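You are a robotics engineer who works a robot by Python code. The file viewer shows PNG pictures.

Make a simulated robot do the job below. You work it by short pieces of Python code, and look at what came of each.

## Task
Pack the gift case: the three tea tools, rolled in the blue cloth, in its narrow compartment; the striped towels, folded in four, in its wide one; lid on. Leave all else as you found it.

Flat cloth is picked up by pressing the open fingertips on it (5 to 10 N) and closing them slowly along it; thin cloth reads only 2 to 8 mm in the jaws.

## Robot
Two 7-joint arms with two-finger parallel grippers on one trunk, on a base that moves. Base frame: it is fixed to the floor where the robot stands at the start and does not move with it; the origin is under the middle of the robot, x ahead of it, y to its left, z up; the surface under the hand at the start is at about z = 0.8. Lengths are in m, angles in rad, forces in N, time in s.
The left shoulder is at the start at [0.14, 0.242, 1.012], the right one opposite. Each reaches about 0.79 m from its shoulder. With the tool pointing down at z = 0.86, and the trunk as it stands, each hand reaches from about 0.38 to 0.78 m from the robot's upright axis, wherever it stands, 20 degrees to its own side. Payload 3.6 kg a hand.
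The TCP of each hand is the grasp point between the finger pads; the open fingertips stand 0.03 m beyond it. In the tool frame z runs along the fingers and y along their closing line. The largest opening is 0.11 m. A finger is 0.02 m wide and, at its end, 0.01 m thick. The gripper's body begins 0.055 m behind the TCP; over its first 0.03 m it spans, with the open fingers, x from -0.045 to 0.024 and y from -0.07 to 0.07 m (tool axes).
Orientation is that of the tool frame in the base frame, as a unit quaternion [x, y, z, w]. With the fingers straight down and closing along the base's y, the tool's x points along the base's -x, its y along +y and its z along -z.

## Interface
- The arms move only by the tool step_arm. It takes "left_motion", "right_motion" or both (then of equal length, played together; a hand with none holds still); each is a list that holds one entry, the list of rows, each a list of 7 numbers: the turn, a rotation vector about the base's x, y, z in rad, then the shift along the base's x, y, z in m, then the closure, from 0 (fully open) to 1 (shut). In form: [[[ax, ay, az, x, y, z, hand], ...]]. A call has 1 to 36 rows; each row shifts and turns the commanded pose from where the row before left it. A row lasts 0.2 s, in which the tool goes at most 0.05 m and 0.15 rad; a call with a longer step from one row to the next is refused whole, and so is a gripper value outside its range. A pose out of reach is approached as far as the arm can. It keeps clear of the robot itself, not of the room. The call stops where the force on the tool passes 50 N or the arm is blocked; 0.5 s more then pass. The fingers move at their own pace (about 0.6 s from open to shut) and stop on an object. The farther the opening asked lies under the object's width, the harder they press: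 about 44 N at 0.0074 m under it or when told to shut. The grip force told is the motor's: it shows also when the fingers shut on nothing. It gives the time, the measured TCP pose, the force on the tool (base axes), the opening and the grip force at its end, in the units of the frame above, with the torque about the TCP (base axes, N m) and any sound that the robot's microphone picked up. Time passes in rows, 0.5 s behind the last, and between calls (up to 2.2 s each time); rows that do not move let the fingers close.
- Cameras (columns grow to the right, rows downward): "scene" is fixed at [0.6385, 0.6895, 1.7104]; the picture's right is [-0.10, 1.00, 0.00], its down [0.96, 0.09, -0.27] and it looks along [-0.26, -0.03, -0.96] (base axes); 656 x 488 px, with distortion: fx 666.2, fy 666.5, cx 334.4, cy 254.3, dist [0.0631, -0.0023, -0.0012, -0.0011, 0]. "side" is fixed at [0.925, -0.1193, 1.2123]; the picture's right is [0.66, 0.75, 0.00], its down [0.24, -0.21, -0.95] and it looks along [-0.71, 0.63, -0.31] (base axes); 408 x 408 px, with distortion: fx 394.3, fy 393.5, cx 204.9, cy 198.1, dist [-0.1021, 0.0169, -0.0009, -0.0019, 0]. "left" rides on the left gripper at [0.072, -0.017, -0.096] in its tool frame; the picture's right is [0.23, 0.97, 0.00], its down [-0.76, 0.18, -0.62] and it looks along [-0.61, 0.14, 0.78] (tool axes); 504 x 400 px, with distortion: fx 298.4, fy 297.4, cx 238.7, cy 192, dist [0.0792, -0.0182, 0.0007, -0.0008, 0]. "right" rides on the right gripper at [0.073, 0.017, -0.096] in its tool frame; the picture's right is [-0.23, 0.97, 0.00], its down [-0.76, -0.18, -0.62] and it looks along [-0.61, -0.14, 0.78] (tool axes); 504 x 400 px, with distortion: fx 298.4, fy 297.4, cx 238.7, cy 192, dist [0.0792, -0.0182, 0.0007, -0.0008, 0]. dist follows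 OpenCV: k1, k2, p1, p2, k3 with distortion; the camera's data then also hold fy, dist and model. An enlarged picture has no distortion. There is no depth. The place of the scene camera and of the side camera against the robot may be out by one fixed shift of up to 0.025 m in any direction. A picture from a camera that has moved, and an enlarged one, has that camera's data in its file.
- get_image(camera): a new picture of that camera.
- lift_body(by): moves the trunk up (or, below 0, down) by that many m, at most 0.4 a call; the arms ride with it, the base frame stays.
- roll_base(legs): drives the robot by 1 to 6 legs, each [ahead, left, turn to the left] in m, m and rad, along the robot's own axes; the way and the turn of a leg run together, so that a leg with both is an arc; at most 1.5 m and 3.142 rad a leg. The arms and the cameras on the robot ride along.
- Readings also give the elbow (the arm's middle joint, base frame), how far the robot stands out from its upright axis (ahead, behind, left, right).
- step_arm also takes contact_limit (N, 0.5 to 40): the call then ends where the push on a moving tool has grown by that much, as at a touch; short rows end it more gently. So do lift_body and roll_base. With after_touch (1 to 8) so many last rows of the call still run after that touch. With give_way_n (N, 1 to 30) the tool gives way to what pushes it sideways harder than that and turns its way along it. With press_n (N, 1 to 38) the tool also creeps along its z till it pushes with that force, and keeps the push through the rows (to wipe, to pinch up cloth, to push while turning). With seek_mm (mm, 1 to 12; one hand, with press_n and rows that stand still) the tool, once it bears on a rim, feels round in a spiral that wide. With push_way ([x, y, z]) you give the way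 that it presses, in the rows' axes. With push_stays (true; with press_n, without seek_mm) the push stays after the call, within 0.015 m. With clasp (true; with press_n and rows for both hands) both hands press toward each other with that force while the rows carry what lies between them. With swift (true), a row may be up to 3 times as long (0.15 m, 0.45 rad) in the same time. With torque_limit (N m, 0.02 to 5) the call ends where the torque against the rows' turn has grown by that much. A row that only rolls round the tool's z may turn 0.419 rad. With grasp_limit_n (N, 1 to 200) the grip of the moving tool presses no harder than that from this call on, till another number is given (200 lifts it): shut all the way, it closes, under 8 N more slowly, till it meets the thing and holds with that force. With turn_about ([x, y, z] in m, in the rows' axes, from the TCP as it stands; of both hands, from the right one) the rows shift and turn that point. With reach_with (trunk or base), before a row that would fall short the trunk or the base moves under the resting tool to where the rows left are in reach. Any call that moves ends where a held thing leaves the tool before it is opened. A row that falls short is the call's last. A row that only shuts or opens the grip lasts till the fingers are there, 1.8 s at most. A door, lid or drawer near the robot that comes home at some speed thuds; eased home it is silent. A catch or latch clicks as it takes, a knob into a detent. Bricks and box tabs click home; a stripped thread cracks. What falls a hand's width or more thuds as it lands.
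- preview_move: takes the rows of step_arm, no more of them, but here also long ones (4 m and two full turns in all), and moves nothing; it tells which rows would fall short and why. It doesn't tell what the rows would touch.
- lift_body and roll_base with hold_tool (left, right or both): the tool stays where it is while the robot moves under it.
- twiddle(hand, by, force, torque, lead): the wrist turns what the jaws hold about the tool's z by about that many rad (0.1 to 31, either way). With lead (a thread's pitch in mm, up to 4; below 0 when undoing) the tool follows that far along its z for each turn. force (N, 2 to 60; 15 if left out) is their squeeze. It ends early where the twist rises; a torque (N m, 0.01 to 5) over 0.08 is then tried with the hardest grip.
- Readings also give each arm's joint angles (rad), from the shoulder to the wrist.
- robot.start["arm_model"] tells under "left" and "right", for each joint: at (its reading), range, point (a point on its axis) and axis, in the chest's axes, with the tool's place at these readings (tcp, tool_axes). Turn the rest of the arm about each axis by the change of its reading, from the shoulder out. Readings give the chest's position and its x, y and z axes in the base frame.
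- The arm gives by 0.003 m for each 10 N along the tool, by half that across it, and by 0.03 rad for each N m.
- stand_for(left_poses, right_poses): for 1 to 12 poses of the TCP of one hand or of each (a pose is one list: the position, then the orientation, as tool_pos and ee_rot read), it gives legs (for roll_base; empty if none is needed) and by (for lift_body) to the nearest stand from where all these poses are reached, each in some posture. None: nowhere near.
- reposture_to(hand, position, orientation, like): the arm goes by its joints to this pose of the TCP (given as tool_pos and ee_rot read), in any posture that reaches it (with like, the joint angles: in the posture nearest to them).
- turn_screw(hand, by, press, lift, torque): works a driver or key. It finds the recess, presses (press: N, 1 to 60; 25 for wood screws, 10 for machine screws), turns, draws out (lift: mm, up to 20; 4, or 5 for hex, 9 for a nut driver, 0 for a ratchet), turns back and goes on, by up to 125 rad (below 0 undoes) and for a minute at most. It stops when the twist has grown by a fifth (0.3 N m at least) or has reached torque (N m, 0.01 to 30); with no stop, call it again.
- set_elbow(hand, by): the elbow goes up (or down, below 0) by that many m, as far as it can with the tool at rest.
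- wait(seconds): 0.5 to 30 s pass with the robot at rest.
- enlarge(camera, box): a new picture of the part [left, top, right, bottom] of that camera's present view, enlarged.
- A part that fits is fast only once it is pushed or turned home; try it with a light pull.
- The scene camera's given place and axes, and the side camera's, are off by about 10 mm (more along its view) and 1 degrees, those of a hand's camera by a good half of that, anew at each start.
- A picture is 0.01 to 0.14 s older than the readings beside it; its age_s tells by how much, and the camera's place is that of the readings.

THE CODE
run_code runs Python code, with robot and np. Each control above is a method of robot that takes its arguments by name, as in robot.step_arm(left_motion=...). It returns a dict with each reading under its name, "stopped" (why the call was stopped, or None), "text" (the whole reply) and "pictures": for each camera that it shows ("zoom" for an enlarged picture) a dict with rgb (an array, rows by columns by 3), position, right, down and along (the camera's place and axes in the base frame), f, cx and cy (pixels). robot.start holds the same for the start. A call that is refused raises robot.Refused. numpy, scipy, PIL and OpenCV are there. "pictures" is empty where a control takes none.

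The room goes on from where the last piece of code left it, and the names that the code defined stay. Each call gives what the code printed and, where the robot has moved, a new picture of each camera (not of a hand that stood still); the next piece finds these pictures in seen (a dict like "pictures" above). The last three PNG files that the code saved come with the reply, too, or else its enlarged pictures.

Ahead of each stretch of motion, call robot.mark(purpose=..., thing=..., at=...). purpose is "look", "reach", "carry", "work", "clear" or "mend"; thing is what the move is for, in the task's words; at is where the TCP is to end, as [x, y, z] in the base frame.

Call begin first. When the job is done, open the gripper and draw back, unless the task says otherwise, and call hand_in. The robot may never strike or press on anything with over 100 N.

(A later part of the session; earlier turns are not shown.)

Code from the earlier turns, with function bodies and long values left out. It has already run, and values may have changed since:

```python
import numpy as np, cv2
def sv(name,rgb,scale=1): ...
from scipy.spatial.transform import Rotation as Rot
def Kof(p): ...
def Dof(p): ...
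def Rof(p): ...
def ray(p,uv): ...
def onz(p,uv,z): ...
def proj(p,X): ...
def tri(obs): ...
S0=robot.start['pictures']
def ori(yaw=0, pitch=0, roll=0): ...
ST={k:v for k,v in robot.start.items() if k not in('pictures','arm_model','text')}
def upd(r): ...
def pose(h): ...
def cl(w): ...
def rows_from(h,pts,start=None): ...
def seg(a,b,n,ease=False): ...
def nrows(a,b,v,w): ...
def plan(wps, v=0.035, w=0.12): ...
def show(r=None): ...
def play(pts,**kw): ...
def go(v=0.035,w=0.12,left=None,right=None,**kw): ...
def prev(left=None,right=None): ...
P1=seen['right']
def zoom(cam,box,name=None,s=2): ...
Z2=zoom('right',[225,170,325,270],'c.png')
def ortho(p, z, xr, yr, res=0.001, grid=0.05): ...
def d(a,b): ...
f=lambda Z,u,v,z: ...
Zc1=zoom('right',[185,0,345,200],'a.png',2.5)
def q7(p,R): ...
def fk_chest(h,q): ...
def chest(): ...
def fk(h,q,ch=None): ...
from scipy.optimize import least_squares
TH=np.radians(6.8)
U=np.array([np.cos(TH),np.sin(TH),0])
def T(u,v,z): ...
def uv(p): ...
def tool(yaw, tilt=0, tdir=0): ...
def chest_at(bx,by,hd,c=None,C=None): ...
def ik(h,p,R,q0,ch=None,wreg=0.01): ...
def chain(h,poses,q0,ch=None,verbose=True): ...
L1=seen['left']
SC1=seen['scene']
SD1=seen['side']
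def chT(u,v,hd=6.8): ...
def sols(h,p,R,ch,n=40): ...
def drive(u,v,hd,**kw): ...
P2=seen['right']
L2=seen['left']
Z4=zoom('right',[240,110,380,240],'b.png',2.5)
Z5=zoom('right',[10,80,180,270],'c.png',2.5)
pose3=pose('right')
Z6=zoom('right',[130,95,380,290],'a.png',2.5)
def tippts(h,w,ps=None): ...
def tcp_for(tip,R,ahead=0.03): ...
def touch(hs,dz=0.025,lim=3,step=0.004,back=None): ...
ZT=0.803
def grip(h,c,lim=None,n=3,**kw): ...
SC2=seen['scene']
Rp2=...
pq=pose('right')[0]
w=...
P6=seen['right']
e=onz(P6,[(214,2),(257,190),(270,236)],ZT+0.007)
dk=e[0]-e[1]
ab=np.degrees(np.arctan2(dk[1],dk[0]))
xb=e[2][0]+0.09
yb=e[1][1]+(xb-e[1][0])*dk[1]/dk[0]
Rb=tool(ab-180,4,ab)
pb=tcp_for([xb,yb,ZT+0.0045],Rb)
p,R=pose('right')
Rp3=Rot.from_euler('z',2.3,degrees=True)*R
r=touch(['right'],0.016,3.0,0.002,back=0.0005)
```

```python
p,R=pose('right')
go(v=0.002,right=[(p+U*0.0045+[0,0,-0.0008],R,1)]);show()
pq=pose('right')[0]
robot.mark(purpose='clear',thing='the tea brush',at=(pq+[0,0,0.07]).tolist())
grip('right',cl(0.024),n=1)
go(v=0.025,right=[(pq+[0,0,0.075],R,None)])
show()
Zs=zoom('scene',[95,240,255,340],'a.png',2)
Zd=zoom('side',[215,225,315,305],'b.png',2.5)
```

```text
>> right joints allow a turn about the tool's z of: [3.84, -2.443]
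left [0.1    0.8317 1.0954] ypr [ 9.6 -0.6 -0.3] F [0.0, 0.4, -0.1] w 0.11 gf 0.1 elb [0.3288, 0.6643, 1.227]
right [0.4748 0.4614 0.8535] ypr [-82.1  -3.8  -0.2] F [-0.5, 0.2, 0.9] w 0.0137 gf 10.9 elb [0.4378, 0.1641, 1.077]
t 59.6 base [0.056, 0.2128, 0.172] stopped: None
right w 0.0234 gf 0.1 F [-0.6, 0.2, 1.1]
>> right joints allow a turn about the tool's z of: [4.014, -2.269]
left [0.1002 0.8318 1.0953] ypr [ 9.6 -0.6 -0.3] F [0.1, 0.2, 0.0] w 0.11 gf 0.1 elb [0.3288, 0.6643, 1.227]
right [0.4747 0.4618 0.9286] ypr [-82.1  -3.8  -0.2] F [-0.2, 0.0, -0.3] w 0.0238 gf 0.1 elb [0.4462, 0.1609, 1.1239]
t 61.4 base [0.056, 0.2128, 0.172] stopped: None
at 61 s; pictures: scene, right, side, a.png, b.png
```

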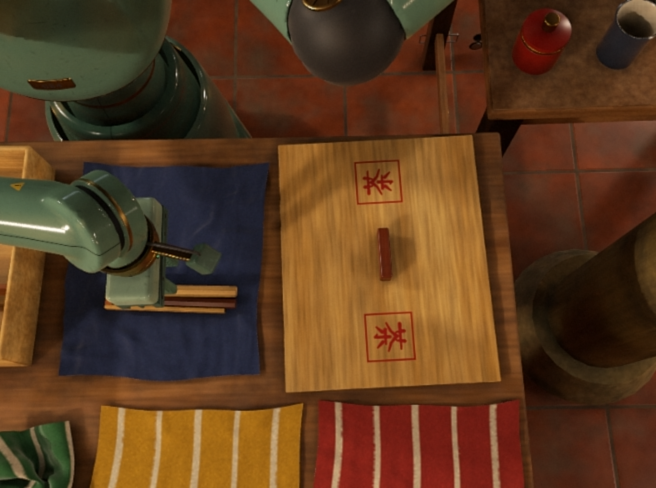

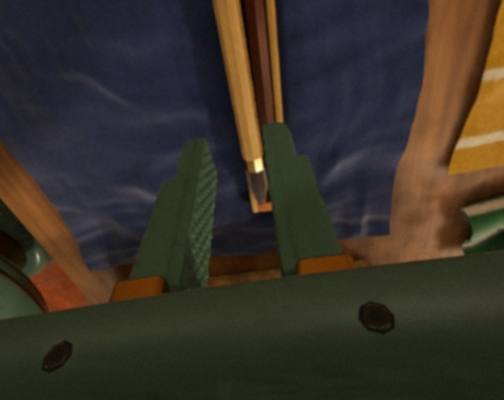

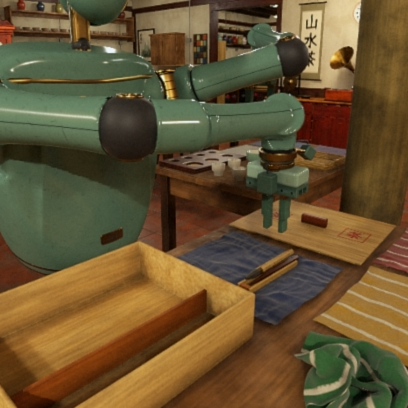

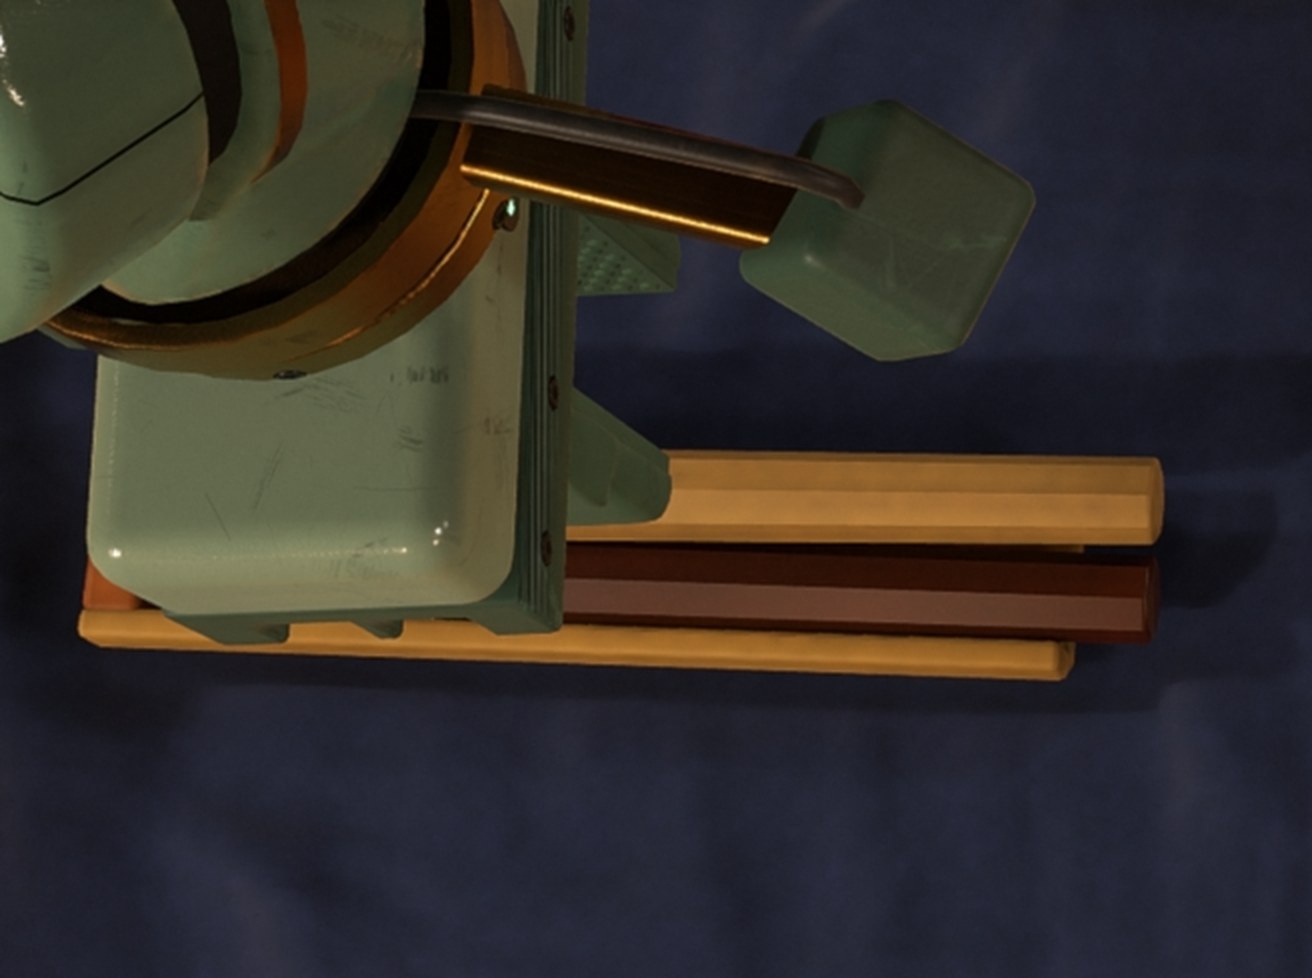

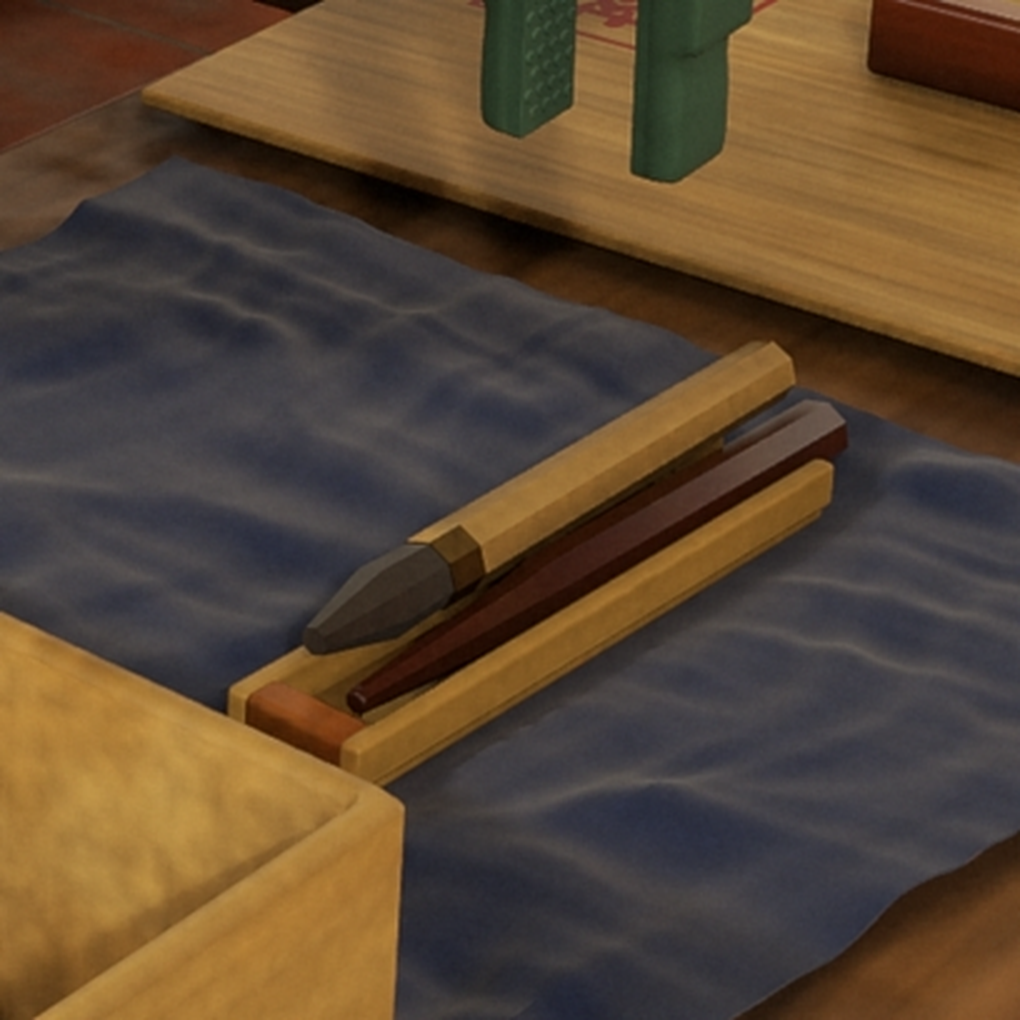

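```python
SC3=seen['scene']
qL0=[1.5,0.51,-1.59,1.97,1.9,-1.85,0.49]
for ub in(0.06,0.09):
    ch=chT(ub,0.385);print('ub',ub)
    seq=lambda vv,y:[(T(0.60,vv,0.92),tool(y)),(T(0.612,vv,0.833),tool(y)),(T(0.55,vv,0.89),tool(y)),(T(0.495,vv,0.845),tool(y,25,7)),(T(0.42,vv,0.90),tool(y)),(T(0.335,vv,0.833),tool(y)),(T(0.48,vv,1.0),tool(y)),(T(0.63,vv,0.845),tool(y,20,187)),(T(0.68,vv,0.833),tool(y))]
    chain('left',seq(0.46,-83.2),qL0,ch)
    print()
    chain('right',[(T(0.58,0.33,0.95),tool(-173))]+seq(0.31,-263.2),[1.5,0.3,-1.4,1.6,-2.3,1.6,-1.5],ch)
print(ST['right_joint angles'])
```

```text
ub 0.06
[0.541 0.528 0.92 ] err 0.000 q [ 1.62  0.35 -1.48  1.47  2.08 -1.96  0.19] elb [0.36 0.75 1.1 ] d 0.48
[0.553 0.529 0.833] err 0.000 q [ 1.45  0.3  -1.48  1.33  1.85 -1.81  0.02] elb [0.35 0.74 1.05] d 0.51
[0.492 0.522 0.89 ] err 0.000 q [ 1.58  0.42 -1.54  1.7   2.   -1.89  0.31] elb [0.35 0.77 1.09] d 0.44
[0.437 0.515 0.845] err 0.000 q [ 1.41  0.49 -1.67  2.14  1.36 -1.91  0.73] elb [0.33 0.79 1.04] d 0.34
[0.363 0.506 0.9  ] err 0.000 q [ 1.6   0.5  -1.61  2.2   2.01 -1.9   0.75] elb [0.34 0.79 1.1 ] d 0.32
[0.278 0.496 0.833] err 0.000 q [ 1.42  0.45 -1.77  2.38  1.72 -1.9   1.  ] elb [0.33 0.78 1.04] d 0.28
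[0.422 0.514 1.   ] err 0.000 q [ 1.82  0.48 -1.48  1.99  2.35 -2.03  0.63] elb [0.34 0.79 1.16] d 0.38
[0.571 0.531 0.845] err 0.000 q [ 1.5   0.04 -1.43  0.68  2.26 -2.14 -0.18] elb [0.37 0.66 1.07] d 0.59
[0.621 0.537 0.833] err 0.000 q [ 1.49  0.11 -1.46  0.84  1.86 -1.75 -0.29] elb [0.37 0.68 1.06] d 0.57

[0.537 0.396 0.95 ] err 0.000 q [ 1.49  0.28 -1.21  1.54 -2.71  2.33  0.31] elb [0.43 0.14 1.07] d 0.47
[0.559 0.379 0.92 ] err 0.000 q [ 1.39  0.29 -1.13  1.47 -2.83  2.33  1.76] elb [0.42 0.13 1.04] d 0.48
[0.571 0.38  0.833] err 0.000 q [ 1.25  0.25 -1.15  1.33 -2.83  2.09  1.8 ] elb [0.41 0.14 1.  ] d 0.51
[0.509 0.373 0.89 ] err 0.000 q [ 1.3   0.36 -1.18  1.7  -2.82  2.3   1.92] elb [0.41 0.11 1.02] d 0.44
[0.455 0.366 0.845] err 0.000 q [ 1.63  0.45 -1.89  2.14 -2.83  1.7   2.89] elb [0.43 0.08 1.1 ] d 0.34
[0.38  0.358 0.9  ] err 0.000 q [ 1.66  0.49 -1.66  2.2  -2.3   1.83  2.71] elb [0.43 0.07 1.11] d 0.32
[0.296 0.347 0.833] err 0.000 q [ 1.46  0.44 -1.81  2.38 -2.6   1.84  2.97] elb [0.42 0.09 1.05] d 0.28
[0.44  0.365 1.   ] err 0.000 q [ 1.84  0.48 -1.51  1.99 -2.12  2.    2.43] elb [0.43 0.08 1.17] d 0.38
[0.589 0.382 0.845] err 0.000 q [ 1.59  0.03 -1.72  0.68 -2.    1.99  1.55] elb [0.43 0.21 1.09] d 0.59
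[0.639 0.388 0.833] err 0.000 q [ 1.56  0.11 -1.64  0.84 -2.16  1.65  1.82] elb [0.43 0.19 1.08] d 0.57
ub 0.09
[0.541 0.528 0.92 ] err 0.000 q [ 1.63  0.4  -1.5   1.62  2.09 -1.95  0.28] elb [0.38 0.77 1.11] d 0.46
[0.553 0.529 0.833] err 0.000 q [ 1.45  0.36 -1.51  1.49  1.85 -1.81  0.13] elb [0.38 0.76 1.05] d 0.48
[0.492 0.522 0.89 ] err 0.000 q [ 1.58  0.45 -1.56  1.83  2.   -1.88  0.4 ] elb [0.38 0.79 1.09] d 0.41
[0.437 0.515 0.845] err 0.000 q [ 1.42  0.48 -1.72  2.23  1.37 -1.97  0.86] elb [0.36 0.79 1.04] d 0.32
[0.363 0.506 0.9  ] err 0.000 q [ 1.6   0.49 -1.62  2.3   2.   -1.91  0.86] elb [0.37 0.8  1.1 ] d 0.30
[0.278 0.496 0.833] err 0.000 q [ 1.4   0.41 -1.82  2.45  1.69 -1.93  1.14] elb [0.36 0.77 1.03] d 0.26
[0.422 0.514 1.   ] err 0.000 q [ 1.82  0.49 -1.48  2.1   2.36 -2.03  0.72] elb [0.37 0.8  1.16] d 0.35
[0.571 0.531 0.845] err 0.000 q [ 1.47  0.16 -1.43  0.98  2.28 -2.14 -0.01] elb [0.4  0.7  1.06] d 0.56
[0.621 0.537 0.833] err 0.000 q [ 1.45  0.2  -1.42  1.09  1.83 -1.82 -0.13] elb [0.39 0.71 1.05] d 0.54

[0.537 0.396 0.95 ] err 0.000 q [ 1.46  0.31 -1.2   1.68 -2.73  2.38  0.37] elb [0.46 0.13 1.06] d 0.44
[0.559 0.379 0.92 ] err 0.000 q [ 1.36  0.33 -1.14  1.62 -2.83  2.37  1.83] elb [0.45 0.12 1.04] d 0.46
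[0.571 0.38  0.833] err 0.000 q [ 1.22  0.31 -1.18  1.49 -2.83  2.12  1.88] elb [0.43 0.13 1.  ] d 0.48
[0.509 0.373 0.89 ] err 0.000 q [ 1.28  0.4  -1.2   1.82 -2.82  2.32  2.01] elb [0.44 0.1  1.02] d 0.41
[0.455 0.366 0.845] err 0.003 q [ 1.67  0.43 -1.94  2.22 -2.83  1.73  2.97] elb [0.46 0.09 1.1 ] d 0.32
[0.38  0.358 0.9  ] err 0.000 q [ 1.67  0.48 -1.69  2.3  -2.31  1.82  2.83] elb [0.46 0.08 1.11] d 0.30
[0.296 0.347 0.833] err 0.000 q [ 1.36  0.41 -1.78  2.45 -2.74  1.99  2.97] elb [0.44 0.1  1.02] d 0.26
[0.44  0.365 1.   ] err 0.000 q [ 1.75  0.48 -1.4   2.1  -2.22  2.13  2.46] elb [0.46 0.08 1.15] d 0.35
[0.589 0.382 0.845] err 0.000 q [ 1.55  0.16 -1.61  0.98 -2.12  2.01  1.72] elb [0.46 0.18 1.08] d 0.56
[0.639 0.388 0.833] err 0.000 q [ 1.51  0.21 -1.55  1.09 -2.3   1.73  1.93] elb [0.46 0.16 1.07] d 0.54
[1.709, -0.312, -1.578, 1.084, -2.169, 1.799, -0.703]
at 61 s; pictures: none, as the robot has not moved
```

```python
def orthoT(p,z,ur,vr,res=0.0005,grid=0.05,gain=1.0):
    Rz=Rot.from_euler('z',-TH).as_matrix();q=dict(p)
    for k in('position','right','down','along'): q[k]=Rz@np.array(p[k])
    if gain!=1: q['rgb']=np.clip((np.asarray(p['rgb'])/255.)**(1/gain)*255,0,255).astype(np.uint8)
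    return ortho(q,z,ur,vr,res,grid)
print('scoop far wall',uv(onz(Zs,[(80/2,640/2),(1068/2,680/2)],ZT+0.008)))
print('far edge',uv(onz(SC3,[(59,375),(100,376),(160,379),(215,376),(259,373)],ZT+.002)))
robot.mark(purpose='reach',thing='the blue cloth',at=T(0.612,0.467,0.835).tolist())
drive(0.07,0.385,6.8,hold_tool='right');show()
```

```text
scoop far wall [[0.5375 0.3012 0.811 ]
 [0.5478 0.4643 0.811 ]]
far edge [[0.6243 0.2459 0.805 ]
 [0.6272 0.2995 0.805 ]
 [0.6334 0.3786 0.805 ]
 [0.6314 0.4513 0.805 ]
 [0.629  0.5099 0.805 ]]
>> [] None
left [0.1001 1.006  1.0954] ypr [ 6.7 -0.6 -0.3] F [-0.1, 0.6, -0.1] w 0.11 gf 0.0 elb [0.321, 0.8268, 1.2271]
right [0.4751 0.4619 0.9283] ypr [-82.1  -4.2  -0.3] F [-0.1, -0.1, -0.2] w 0.0238 gf 0.1 elb [0.4539, 0.1591, 1.1229]
t 65.5 base [0.0265, 0.3905, 0.119] stopped: None
at 65 s; pictures: scene, left, side
```

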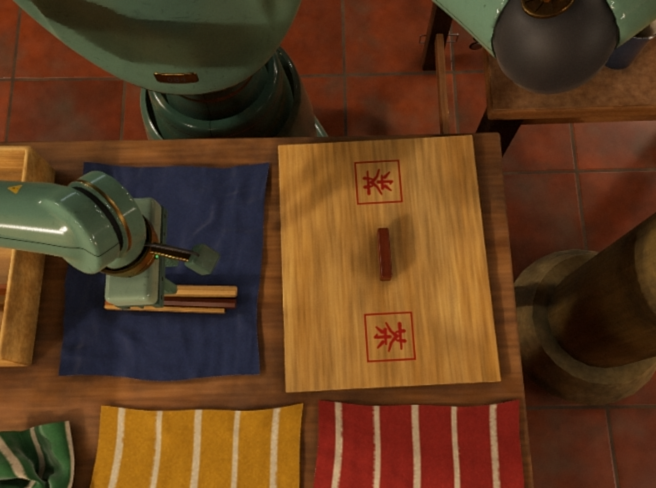

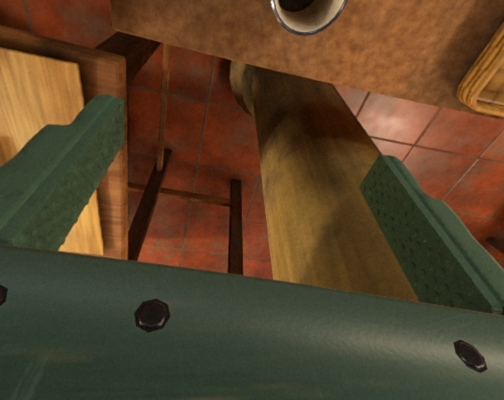

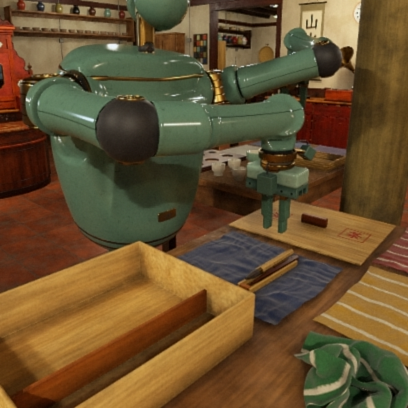

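```python
L3=seen['left'];SD3=seen['side']
edges=[(L3,(257,75)),(L3,(272,270)),(L3,(335,88)),(L3,(412,295)),(SD1,(341,205)),(SD1,(361,5)),(SD1,(398,220)),(SC1,(656,213)),(SC1,(600,255))]
def res(x):
    o=[]
    for p,px in edges:
        dd=ray(p,px)[0][:2];dd/=np.linalg.norm(dd);w=x[:2]-np.array(p['position'])[:2];o.append(abs(dd[0]*w[1]-dd[1]*w[0])-x[2])
    return o
s=least_squares(res,[0.4,1.1,0.1]);PIL_=s.x;print('pillar',s.x,np.round(s.fun,3))
qL=np.array(ST['left_joint angles'])
for tgt in (T(0.56,0.58,1.0),T(0.6,0.55,0.98)):
  qT,ep,er,_=ik('left',tgt,tool(-83.2),qL0);print('target',tgt,np.round(qT,2),ep)
  for s_ in np.linspace(0,1,9):
    p,B,pts=fk('left',qL+(qT-qL)*s_);cam=p+B@[0.08,-0.017,-0.096]
    print(np.round(p,2),'wr',np.round(pts[5],2),'elb',np.round(pts[3],2),'z',np.round(B[:,2],2),'pillar %.2f'%min(np.linalg.norm(x[:2]-PIL_[:2])-PIL_[2] for x in(p,pts[5],pts[3],cam)))
```

```text
pillar [0.3108 1.2413 0.0981] [-0.014  0.005  0.029 -0.035  0.004  0.002  0.009  0.003 -0.002]
target [0.4874 0.6422 1.    ] [ 1.81  0.76 -1.47  1.85  2.35 -2.09  0.24] 2.716018138980052e-06
[0.1  1.01 1.1 ] wr [0.1  1.01 1.29] elb [0.32 0.83 1.23] z [-0.01 -0.01 -1.  ] pillar 0.22
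[-0.    1.03  1.22] wr [0.1  0.96 1.37] elb [0.32 0.83 1.23] z [-0.54  0.34 -0.77] pillar 0.25
[-0.04  0.99  1.41] wr [0.13 0.9  1.44] elb [0.31 0.84 1.22] z [-0.88  0.46 -0.14] pillar 0.29
[0.03 0.87 1.58] wr [0.18 0.83 1.48] elb [0.31 0.84 1.22] z [-0.8   0.2   0.57] pillar 0.30
[0.19 0.71 1.65] wr [0.25 0.76 1.48] elb [0.31 0.84 1.21] z [-0.31 -0.31  0.9 ] pillar 0.30
[0.38 0.56 1.57] wr [0.33 0.71 1.45] elb [0.31 0.85 1.2 ] z [ 0.27 -0.74  0.61] pillar 0.30
[0.51 0.51 1.37] wr [0.4  0.66 1.39] elb [0.31 0.85 1.19] z [ 0.56 -0.83 -0.09] pillar 0.29
[0.53 0.54 1.16] wr [0.46 0.64 1.3 ] elb [0.31 0.86 1.17] z [ 0.41 -0.51 -0.75] pillar 0.29
[0.49 0.64 1.  ] wr [0.49 0.64 1.19] elb [0.3  0.86 1.15] z [ 0.  0. -1.] pillar 0.28
target [0.5307 0.6172 0.98  ] [ 1.75  0.61 -1.45  1.66  2.27 -2.07  0.17] 2.849425363195627e-06
[0.1  1.01 1.1 ] wr [0.1  1.01 1.29] elb [0.32 0.83 1.23] z [-0.01 -0.01 -1.  ] pillar 0.22
[0.01 1.03 1.23] wr [0.11 0.97 1.37] elb [0.32 0.83 1.22] z [-0.55  0.35 -0.76] pillar 0.24
[-0.01  1.    1.42] wr [0.15 0.91 1.44] elb [0.32 0.83 1.22] z [-0.86  0.5  -0.11] pillar 0.27
[0.07 0.89 1.6 ] wr [0.21 0.84 1.48] elb [0.33 0.83 1.21] z [-0.74  0.27  0.61] pillar 0.32
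[0.24 0.72 1.66] wr [0.29 0.77 1.49] elb [0.33 0.82 1.2 ] z [-0.24 -0.23  0.94] pillar 0.32
[0.43 0.57 1.58] wr [0.37 0.7  1.45] elb [0.33 0.82 1.19] z [ 0.32 -0.69  0.65] pillar 0.32
[0.55 0.5  1.37] wr [0.44 0.65 1.38] elb [0.34 0.82 1.18] z [ 0.57 -0.82 -0.07] pillar 0.32
[0.58 0.52 1.14] wr [0.5  0.62 1.29] elb [0.34 0.82 1.16] z [ 0.4  -0.53 -0.75] pillar 0.32
[0.53 0.62 0.98] wr [0.53 0.62 1.17] elb [0.34 0.83 1.14] z [ 0.  0. -1.] pillar 0.32
at 65 s; pictures: none, as the robot has not moved
```

```python
YL=-83.2
robot.mark(purpose='reach',thing='the blue cloth',at=T(0.608,0.297,0.835).tolist())
go(v=0.04,right=[(T(0.606,0.297,0.89),tool(YL),cl(0.036))],grasp_limit_n=200)
tgt=T(0.60,0.52,0.95)
qT,ep,er,_=ik('left',tgt,tool(YL),qL0);print(qT)
robot.mark(purpose='reach',thing='the blue cloth',at=T(0.612,0.467,0.835).tolist())
try:
    r=upd(robot.reposture_to(hand='left',position=tgt.tolist(),orientation=tool(YL).as_quat().tolist(),like=[float(x) for x in qT]));print(r['text'])
except robot.Refused as e: print('refused',e)
show()
```

```text
>> right joints allow a turn about the tool's z of: [4.363, -2.094]
[ 1.6845  0.5364 -1.4603  1.6326  2.1807 -2.0189  0.191 ]
time: 74.6
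left_tool_pos: [0.5351, 0.5874, 0.949]
left_ee_rot: [0.665, 0.747, 0.001, 0.001]
left_wrist_force: [0.0, 0.3, -0.1]
left_torque: [-0.04, -0.01, 0.01]
left_grip_width: 0.11
left_grip_force: 0.0
left_joint angles: [1.676, 0.538, -1.454, 1.635, 2.173, -2.021, 0.19]
left_elbow: [0.3481, 0.8082, 1.1191]
right_tool_pos: [0.5669, 0.3671, 0.8892]
right_ee_rot: [0.665, 0.747, 0.001, -0.003]
right_wrist_force: [-0.1, 0.0, -0.2]
right_torque: [0.0, 0.0, 0.0]
right_grip_width: 0.0355
right_grip_force: 0.1
right_joint angles: [1.702, 0.393, -1.677, 1.515, -2.143, 1.726, -0.969]
right_elbow: [0.4491, 0.105, 1.1188]
trunk travel left (down, up): [-0.256, 0.507]
robot x, y, heading: [0.0265, 0.3904, 0.119]
stands out: [0.6, 0.33, 0.44, 0.4]
chest position: [0.0937, 0.3987, 1.1433]
chest axes: [[0.9748, 0.1168, -0.1898], [-0.119, 0.9929, 0.0], [0.1885, 0.0226, 0.9818]]
left [0.5351 0.5874 0.949 ] ypr [-83.4   0.    0.2] F [0.0, 0.3, -0.1] w 0.11 gf 0.0 elb [0.3481, 0.8082, 1.1191]
right [0.5669 0.3671 0.8892] ypr [-83.4  -0.3  -0.1] F [-0.1, 0.0, -0.2] w 0.0355 gf 0.1 elb [0.4491, 0.105, 1.1188]
t 74.6 base [0.0265, 0.3904, 0.119] stopped: None
at 75 s; pictures: scene, right, left, side
```

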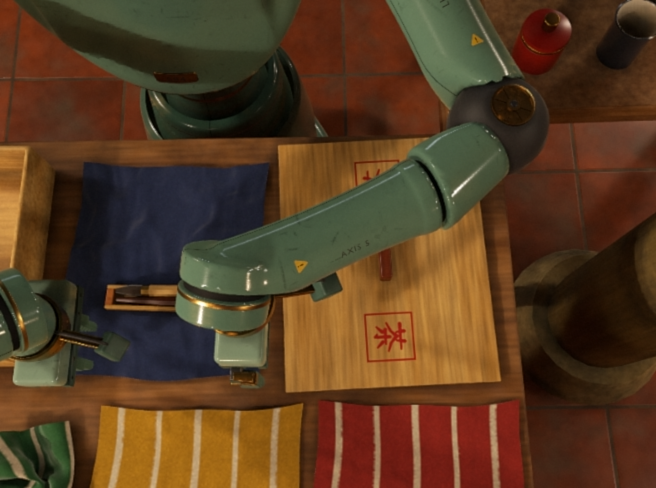

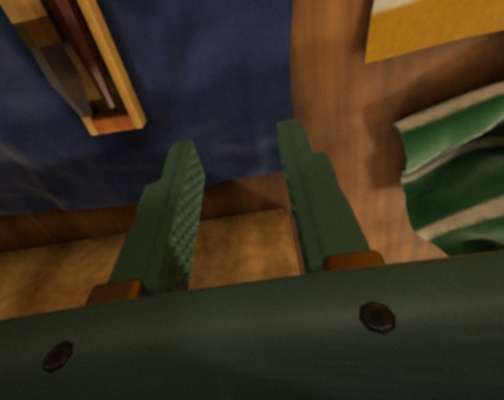

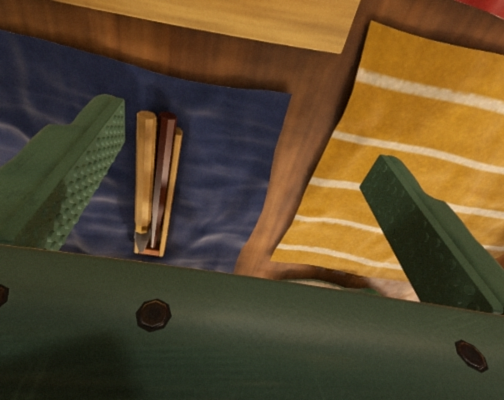

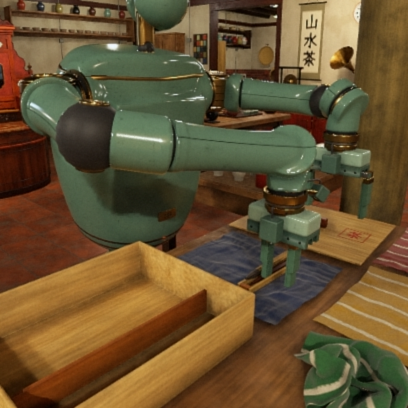

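```python
PR,PL=seen['right'],seen['left']
sv('a.png',np.hstack([orthoT(PL,ZT+.002,(0.4,0.8),(0.2,0.62),0.0006,0.02,1.3),orthoT(PR,ZT+.002,(0.4,0.8),(0.2,0.42),0.0006,0.02,1.3)]))
print('left tips',proj(PL,tippts('left',0.11)))
Z=zoom('left',[60,70,440,230],'b.png',2.5);print(proj(Z,tippts('left',0.11))*2.5)
```

```text
left tips [[121.2844 105.9981]
 [122.0543 145.5194]
 [354.2862 155.7412]
 [336.4465 187.2749]]
[[199.6976 346.1577]
 [200.6991 478.4749]
 [982.7731 512.7461]
 [923.8575 619.3817]]
at 75 s; pictures: a.png, b.png
```

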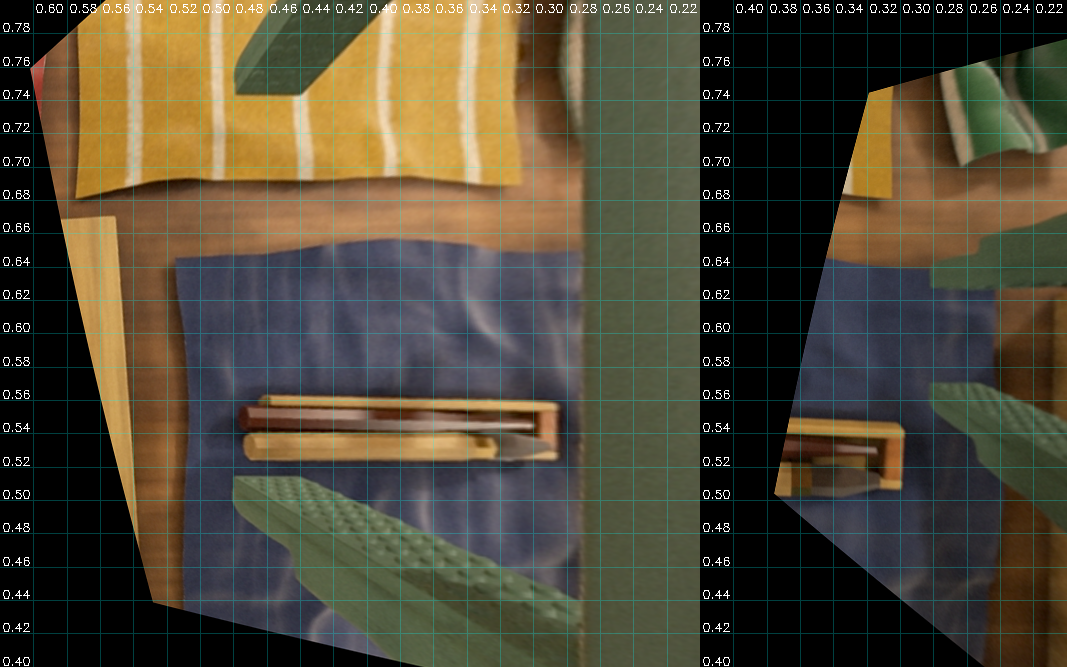

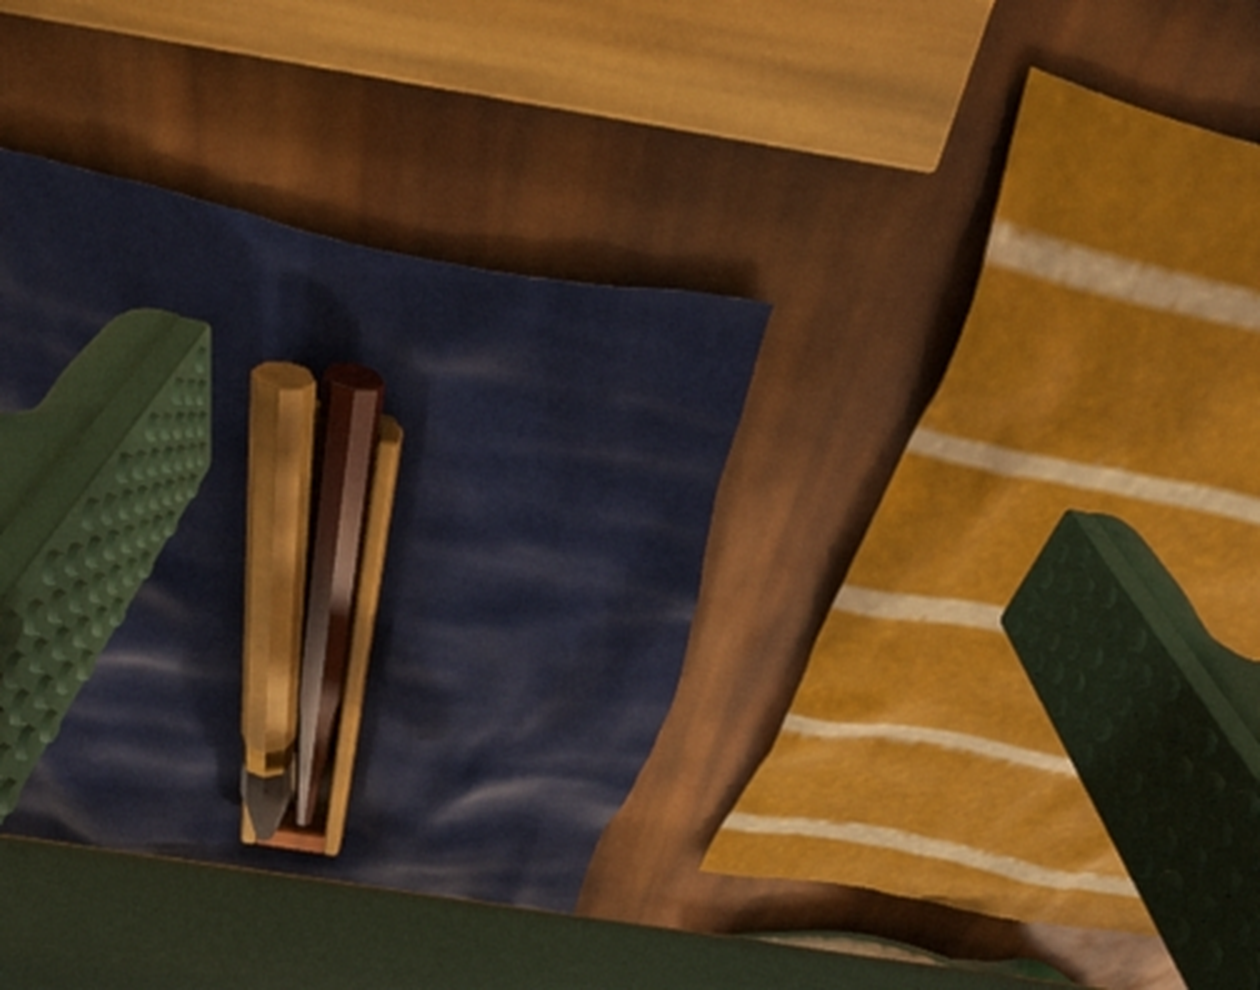

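```python
ZL=Z
OBS=[] # (camname,pic,ptname,px)
def add(c,p,s,**kw):
    for k,v in kw.items(): OBS.append([c,p,k,np.array(v,float)/s])
add('scene',SC1,1,lA=(278.5,146),lB=(472,135.5),lC=(286,391.5),lD=(500.5,381),yA=(101.5,406),yB=(303,403.5),rA=(319,400.5),rB=(519,400),s1=(355,162.5),s2=(399,160.5),s3=(402,201),s4=(357.5,203.5),s5=(364.5,314),s6=(411.5,312),s7=(415,359),s8=(367,361.5),bB=(269,160.5),bC=(60,372.5),bD=(260.5,370))
add('side',SD1,3,lA=(690,675),lB=(845,596),lC=(1080,793),lD=(1188,677),yA=(942,959),yB=(1110,798),bC=(822,972),bD=(1022,807),cNL=(416,724),cFL=(764,882))
add('left',L1,2.5,lA=(488,267),lB=(1016,298),lD=(836,696),bB=(461,293),bD=(453,647),s1=(683,340),s2=(797,346),s3=(773,437),s4=(670,432),s5=(641,605),s6=(727,609),s7=(713,663),s8=(633,660))
add('left',S0['left'],1,lA=(181,161),lB=(465,176),bB=(167,170.5),s1=(284.5,195),s2=(346,197.5),s3=(330,238),s4=(277.5,236))
add('left',L2,1,lB=(217,113),s5=(90,225.5),s6=(129,230),s7=(125.5,253),s8=(90.5,249))
add('left',ZL,2.5,lC=(935,172),yB=(1030,66),yA=(701,869))
add('right',Z4,2.5,yA=(958,136),bC=(684,49),cFL=(545,207))
add('right',PR,1,yA=(365,63))
add('right',Zc1,2.5,cNR=(315,118),cFR=(738,930))
add('right',P2,1,bD=(499,66))
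add('right',Z2,2,scR=(489,203),scL=(602,148),seL=(805,536),seR=(716,567))
add('right',Z6,2.5,scR=(748,528),scL=(546,568))
add('right',Z5,2.5,seL=(943,850),seR=(891,862))
def montage(obs,name,hw=9,S=8,cols=9,pred=None):
    tiles=[]
    for i,(c,p,k,px) in enumerate(obs):
        M=np.array([[S,0,hw*S-px[0]*S+ (S-1)/2*0],[0,S,hw*S-px[1]*S]],float)
        t=cv2.warpAffine(np.ascontiguousarray(p['rgb']),M,(2*hw*S,2*hw*S),flags=cv2.INTER_CUBIC)
        cv2.drawMarker(t,(hw*S,hw*S),(0,255,255),cv2.MARKER_CROSS,10,1);cv2.putText(t,'%d %s %s'%(i,c[:2],k),(2,12),0,0.45,(255,255,255),1);tiles.append(t)
    while len(tiles)%cols: tiles.append(tiles[0]*0)
    sv(name,np.vstack([np.hstack(tiles[i:i+cols]) for i in range(0,len(tiles),cols)]))
for o in OBS: o[3]=o[3]-0.3
montage(OBS,'a.png')
```

```text
at 75 s; pictures: a.png
```

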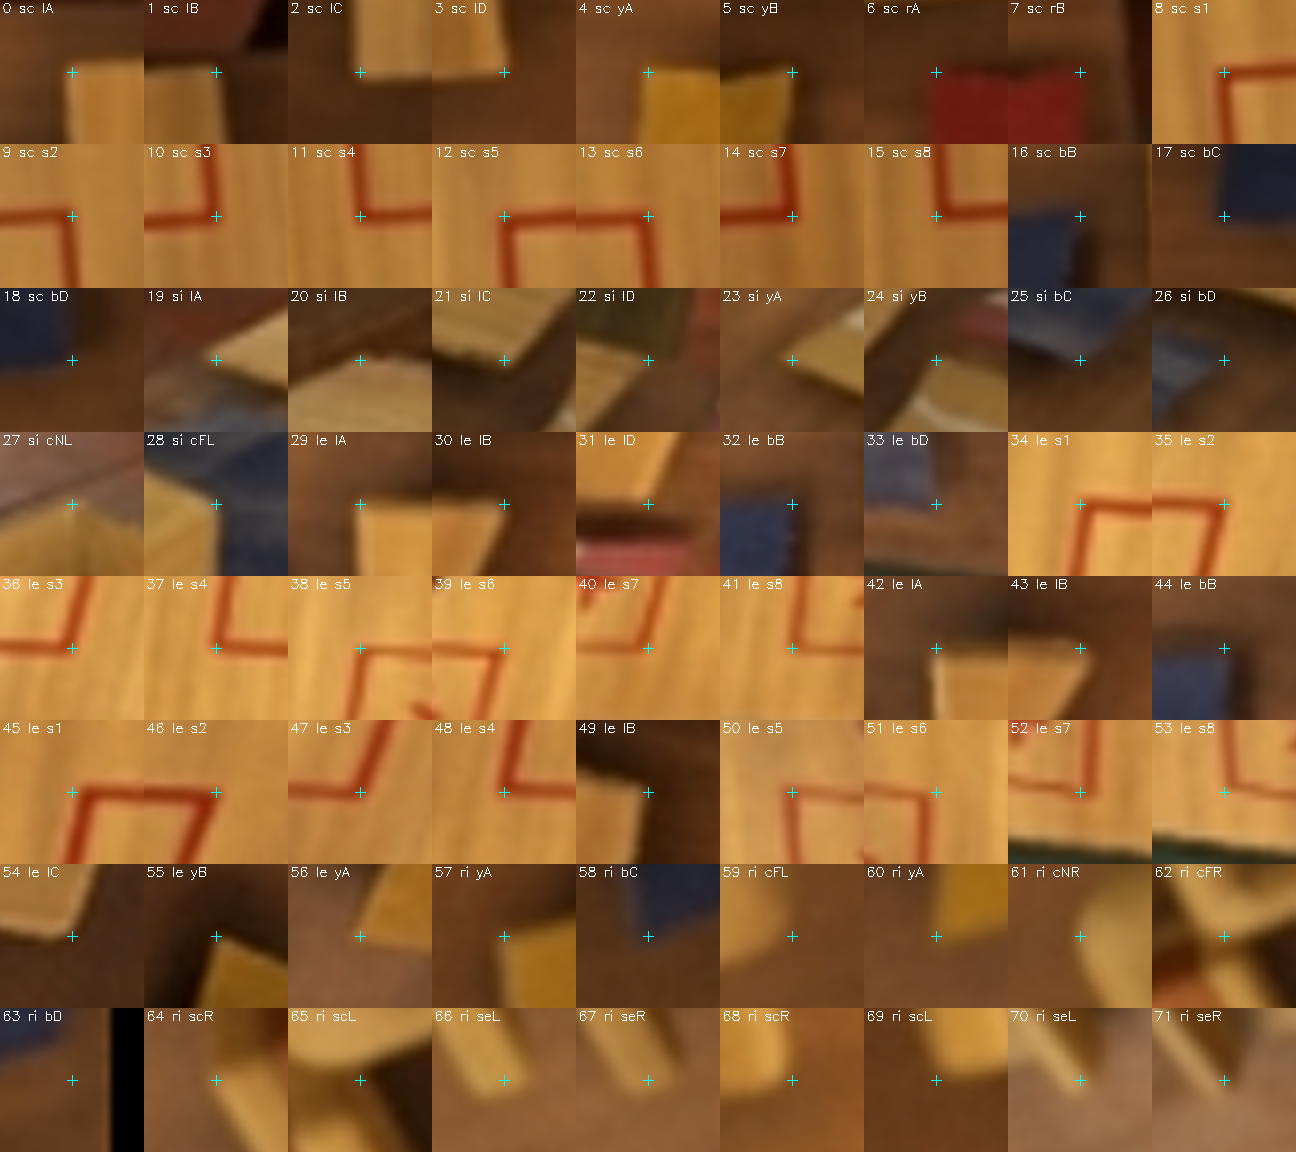

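```python
OB=[o for i,o in enumerate(OBS) if i not in(63,65)]
OBS[45][3]+= [1.8,0.3];OBS[42][3]+=[-0.3,1];OBS[43][3]+=[1.6,1.2];OBS[44][3]+=[0.8,0.8];OBS[52][3]+=[1.3,0.5];OBS[53][3]+=[1.2,-0.6];OBS[51][3]+=[-1.2,0.6];OBS[48][3]+=[0.5,-0.3]
CAMS=['scene','side','left','right']
def corr(p,dl):
    q=dict(p);R=Rof(p);q['position']=np.array(p['position'])+R@dl[:3];R2=R@Rot.from_rotvec(dl[3:]).as_matrix()
    q['right'],q['down'],q['along']=R2[:,0],R2[:,1],R2[:,2];return q
names=sorted({o[2] for o in OB})
zfix={k:ZT+0.002 for k in names if k[0] in'yrb'};zfix.update({k:ZT+0.014 for k in('scR','scL','seL','seR')})
lidp=[k for k in names if k[0]=='l' or (k[0]=='s' and k[1].isdigit())]
X0=[]
for k in names:
    oo=[o for o in OB if o[2]==k];z=zfix.get(k,0.815 if k in lidp else 0.883);X0.append(onz(oo[0][1],oo[0][3],z))
poseL=pose('left')
TIP=[('left',ZL,poseL,0.11,[(210,324),(211,467),(1070,511),(1002,621)],2.5),('right',Z6,pose3,0.064,[(157,262),(232,435),(913,104),None],2.5),
     ('right',P1,(np.array([0.369,-0.0606,1.2006]),ori(-7.8)),0.11,[(282,392),(327,472),(925,258),(921,360)],2.5)]
anch=[('side',Zd,np.array([0.4747,0.4618,0.9286])+tool(-82.1,3.8,97.9).apply([0,0,0.03]),np.array([598,152])/2.5),('scene',SC2,T(0.528,0.464,0.839),np.array([225.7,290]))]
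def resid(x):
    dl={c:x[6*i:6*i+6] for i,c in enumerate(CAMS)};pad,zl,zc,tz=x[24:28];X=x[28:].reshape(-1,3);o=[]
    for c,p,k,px in OB:
        q=corr(p,dl[c]);Xk=X[names.index(k)];dist=np.linalg.norm(Xk-q['position']);sig=np.hypot(0.7,(0.0015 if c in('left','right') else 0)*p['f']/dist)
        o+=list((proj(q,Xk)-px)/sig)
    for k,z in zfix.items(): o.append((X[names.index(k)][2]-z)/0.002)
    for k in lidp: o.append((X[names.index(k)][2]-zl)/0.001)
    for k in names:
        if k[0]=='c': o.append((X[names.index(k)][2]-zc)/0.001)
    for c,p,ps,w,pxs,s in TIP:
        q=corr(p,dl[c]);pts=tippts(c,w+2*pad,ps)+ps[1].apply([0,0,tz])
        for P_,px in zip(pts,pxs):
            if px is not None: o+=list((proj(q,P_)-np.array(px)/s+0.3)/(0.0008*p['f']/0.14))
    for c,p,P_,px in anch: o+=list((proj(corr(p,dl[c]),P_)-px)/(0.003*p['f']/0.9))
    for c in CAMS:
        f=1 if c in('scene','side') else 0.5;o+=list(dl[c][:3]/(0.012*f))+list(dl[c][3:]/(0.015*f))
    o+=[(pad-0.003)/0.002,tz/0.0015]
    return np.array(o)
x0=np.r_[np.zeros(24),0.003,0.815,0.883,0,np.array(X0).ravel()]
s=least_squares(resid,x0,loss='soft_l1',x_scale=0.01)
DL={c:s.x[6*i:6*i+6] for i,c in enumerate(CAMS)};print(DL,s.x[24:28],np.sqrt(np.mean(s.fun**2)))
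PT=dict(zip(names,s.x[28:].reshape(-1,3)))
for k,v in PT.items(): print(k,v,uv(v))
def C(cam,p=None): return corr(seen[cam] if p is None else p,DL[cam])
def snap(cam): return corr(robot.get_image(camera=cam)['pictures'][cam],DL[cam])
def zc(cam,box,name=None,s=2): return corr(zoom(cam,box,name,s),DL[cam])
print(d(PT['lA'],PT['lB']),d(PT['lC'],PT['lD']),d(PT['lA'],PT['lC']),d(PT['lB'],PT['lD']),d(PT['cNL'],PT['cFL']),d(PT['cNR'],PT['cFR']),d(PT['cNL'],PT['cNR']),d(PT['cFL'],PT['cFR']))
sv('a.png',np.hstack([orthoT(C('left',PL),ZT+.002,(0.4,0.8),(0.2,0.62),0.0006,0.02,1.3),orthoT(C('right',PR),ZT+.002,(0.4,0.8),(0.2,0.42),0.0006,0.02,1.3)]))
sv('b.png',orthoT(C('scene',SC3),ZT+.002,(0.28,0.8),(0.18,0.62),0.0006,0.02,1.3))
```

```text
{'scene': array([ 0.0051,  0.0069,  0.0076, -0.0013, -0.0117, -0.0173]), 'side': array([ 0.007 ,  0.005 , -0.0084, -0.0038, -0.01  , -0.0079]), 'left': array([-0.0094, -0.0013,  0.0076, -0.0153,  0.0169, -0.0013]), 'right': array([-0.0018, -0.0003,  0.0057, -0.0004,  0.0119, -0.004 ])} [ 0.0022  0.8128  0.8819 -0.0014] 0.6306227430438666
bB [0.2688 0.5494 0.8034] [0.332  0.5137 0.8034]
bC [0.6011 0.3211 0.8083] [0.6349 0.2477 0.8083]
bD [0.5685 0.581  0.8047] [0.6333 0.5096 0.8047]
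cFL [0.5936 0.2774 0.8819] [0.6222 0.2052 0.8819]
cFR [ 0.6321 -0.068   0.8819] [ 0.6196 -0.1424  0.8819]
cNL [0.3145 0.2438 0.8819] [0.3412 0.2049 0.8819]
cNR [ 0.3546 -0.1001  0.8819] [ 0.3402 -0.1414  0.8819]
lA [0.2483 0.5614 0.8121] [0.313  0.5281 0.8121]
lB [0.2015 0.8371 0.8127] [0.2991 0.8073 0.8127]
lC [0.5928 0.6195 0.8125] [0.662  0.5449 0.8125]
lD [0.5472 0.8958 0.8129] [0.6494 0.8247 0.8129]
rA [0.5989 0.6631 0.805 ] [0.6732 0.5876 0.805 ]
rB [0.5674 0.9226 0.805 ] [0.6726 0.8489 0.805 ]
s1 [0.2625 0.6738 0.8131] [0.3405 0.6379 0.8131]
s2 [0.252  0.7362 0.8129] [0.3374 0.7012 0.8129]
s3 [0.3131 0.7461 0.8131] [0.3992 0.7038 0.8131]
s4 [0.3238 0.6843 0.8131] [0.4025 0.6412 0.8131]
s5 [0.4794 0.7104 0.8128] [0.5601 0.6486 0.8128]
s6 [0.4692 0.7728 0.8128] [0.5574 0.7118 0.8128]
s7 [0.5315 0.7828 0.8129] [0.6204 0.7144 0.8129]
s8 [0.542  0.7204 0.8126] [0.6235 0.6512 0.8126]
scL [ 0.6888 -0.0706  0.817 ] [ 0.6756 -0.1516  0.817 ]
scR [ 0.6934 -0.1028  0.8168] [ 0.6764 -0.1842  0.8168]
seL [ 0.8471 -0.0519  0.8172] [ 0.835  -0.1519  0.8172]
seR [ 0.8514 -0.0789  0.8167] [ 0.836  -0.1792  0.8167]
yA [0.6375 0.3834 0.8071] [0.6784 0.3052 0.8071]
yB [0.6046 0.643  0.804 ] [0.6765 0.5669 0.804 ]
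0.2795912786676366 0.2800781344889988 0.3493774993862869 0.3506577358929528 0.28103771164153774 0.27938660846028474 0.3462664029290962 0.3475652616932722
at 75 s; pictures: a.png, b.png
```

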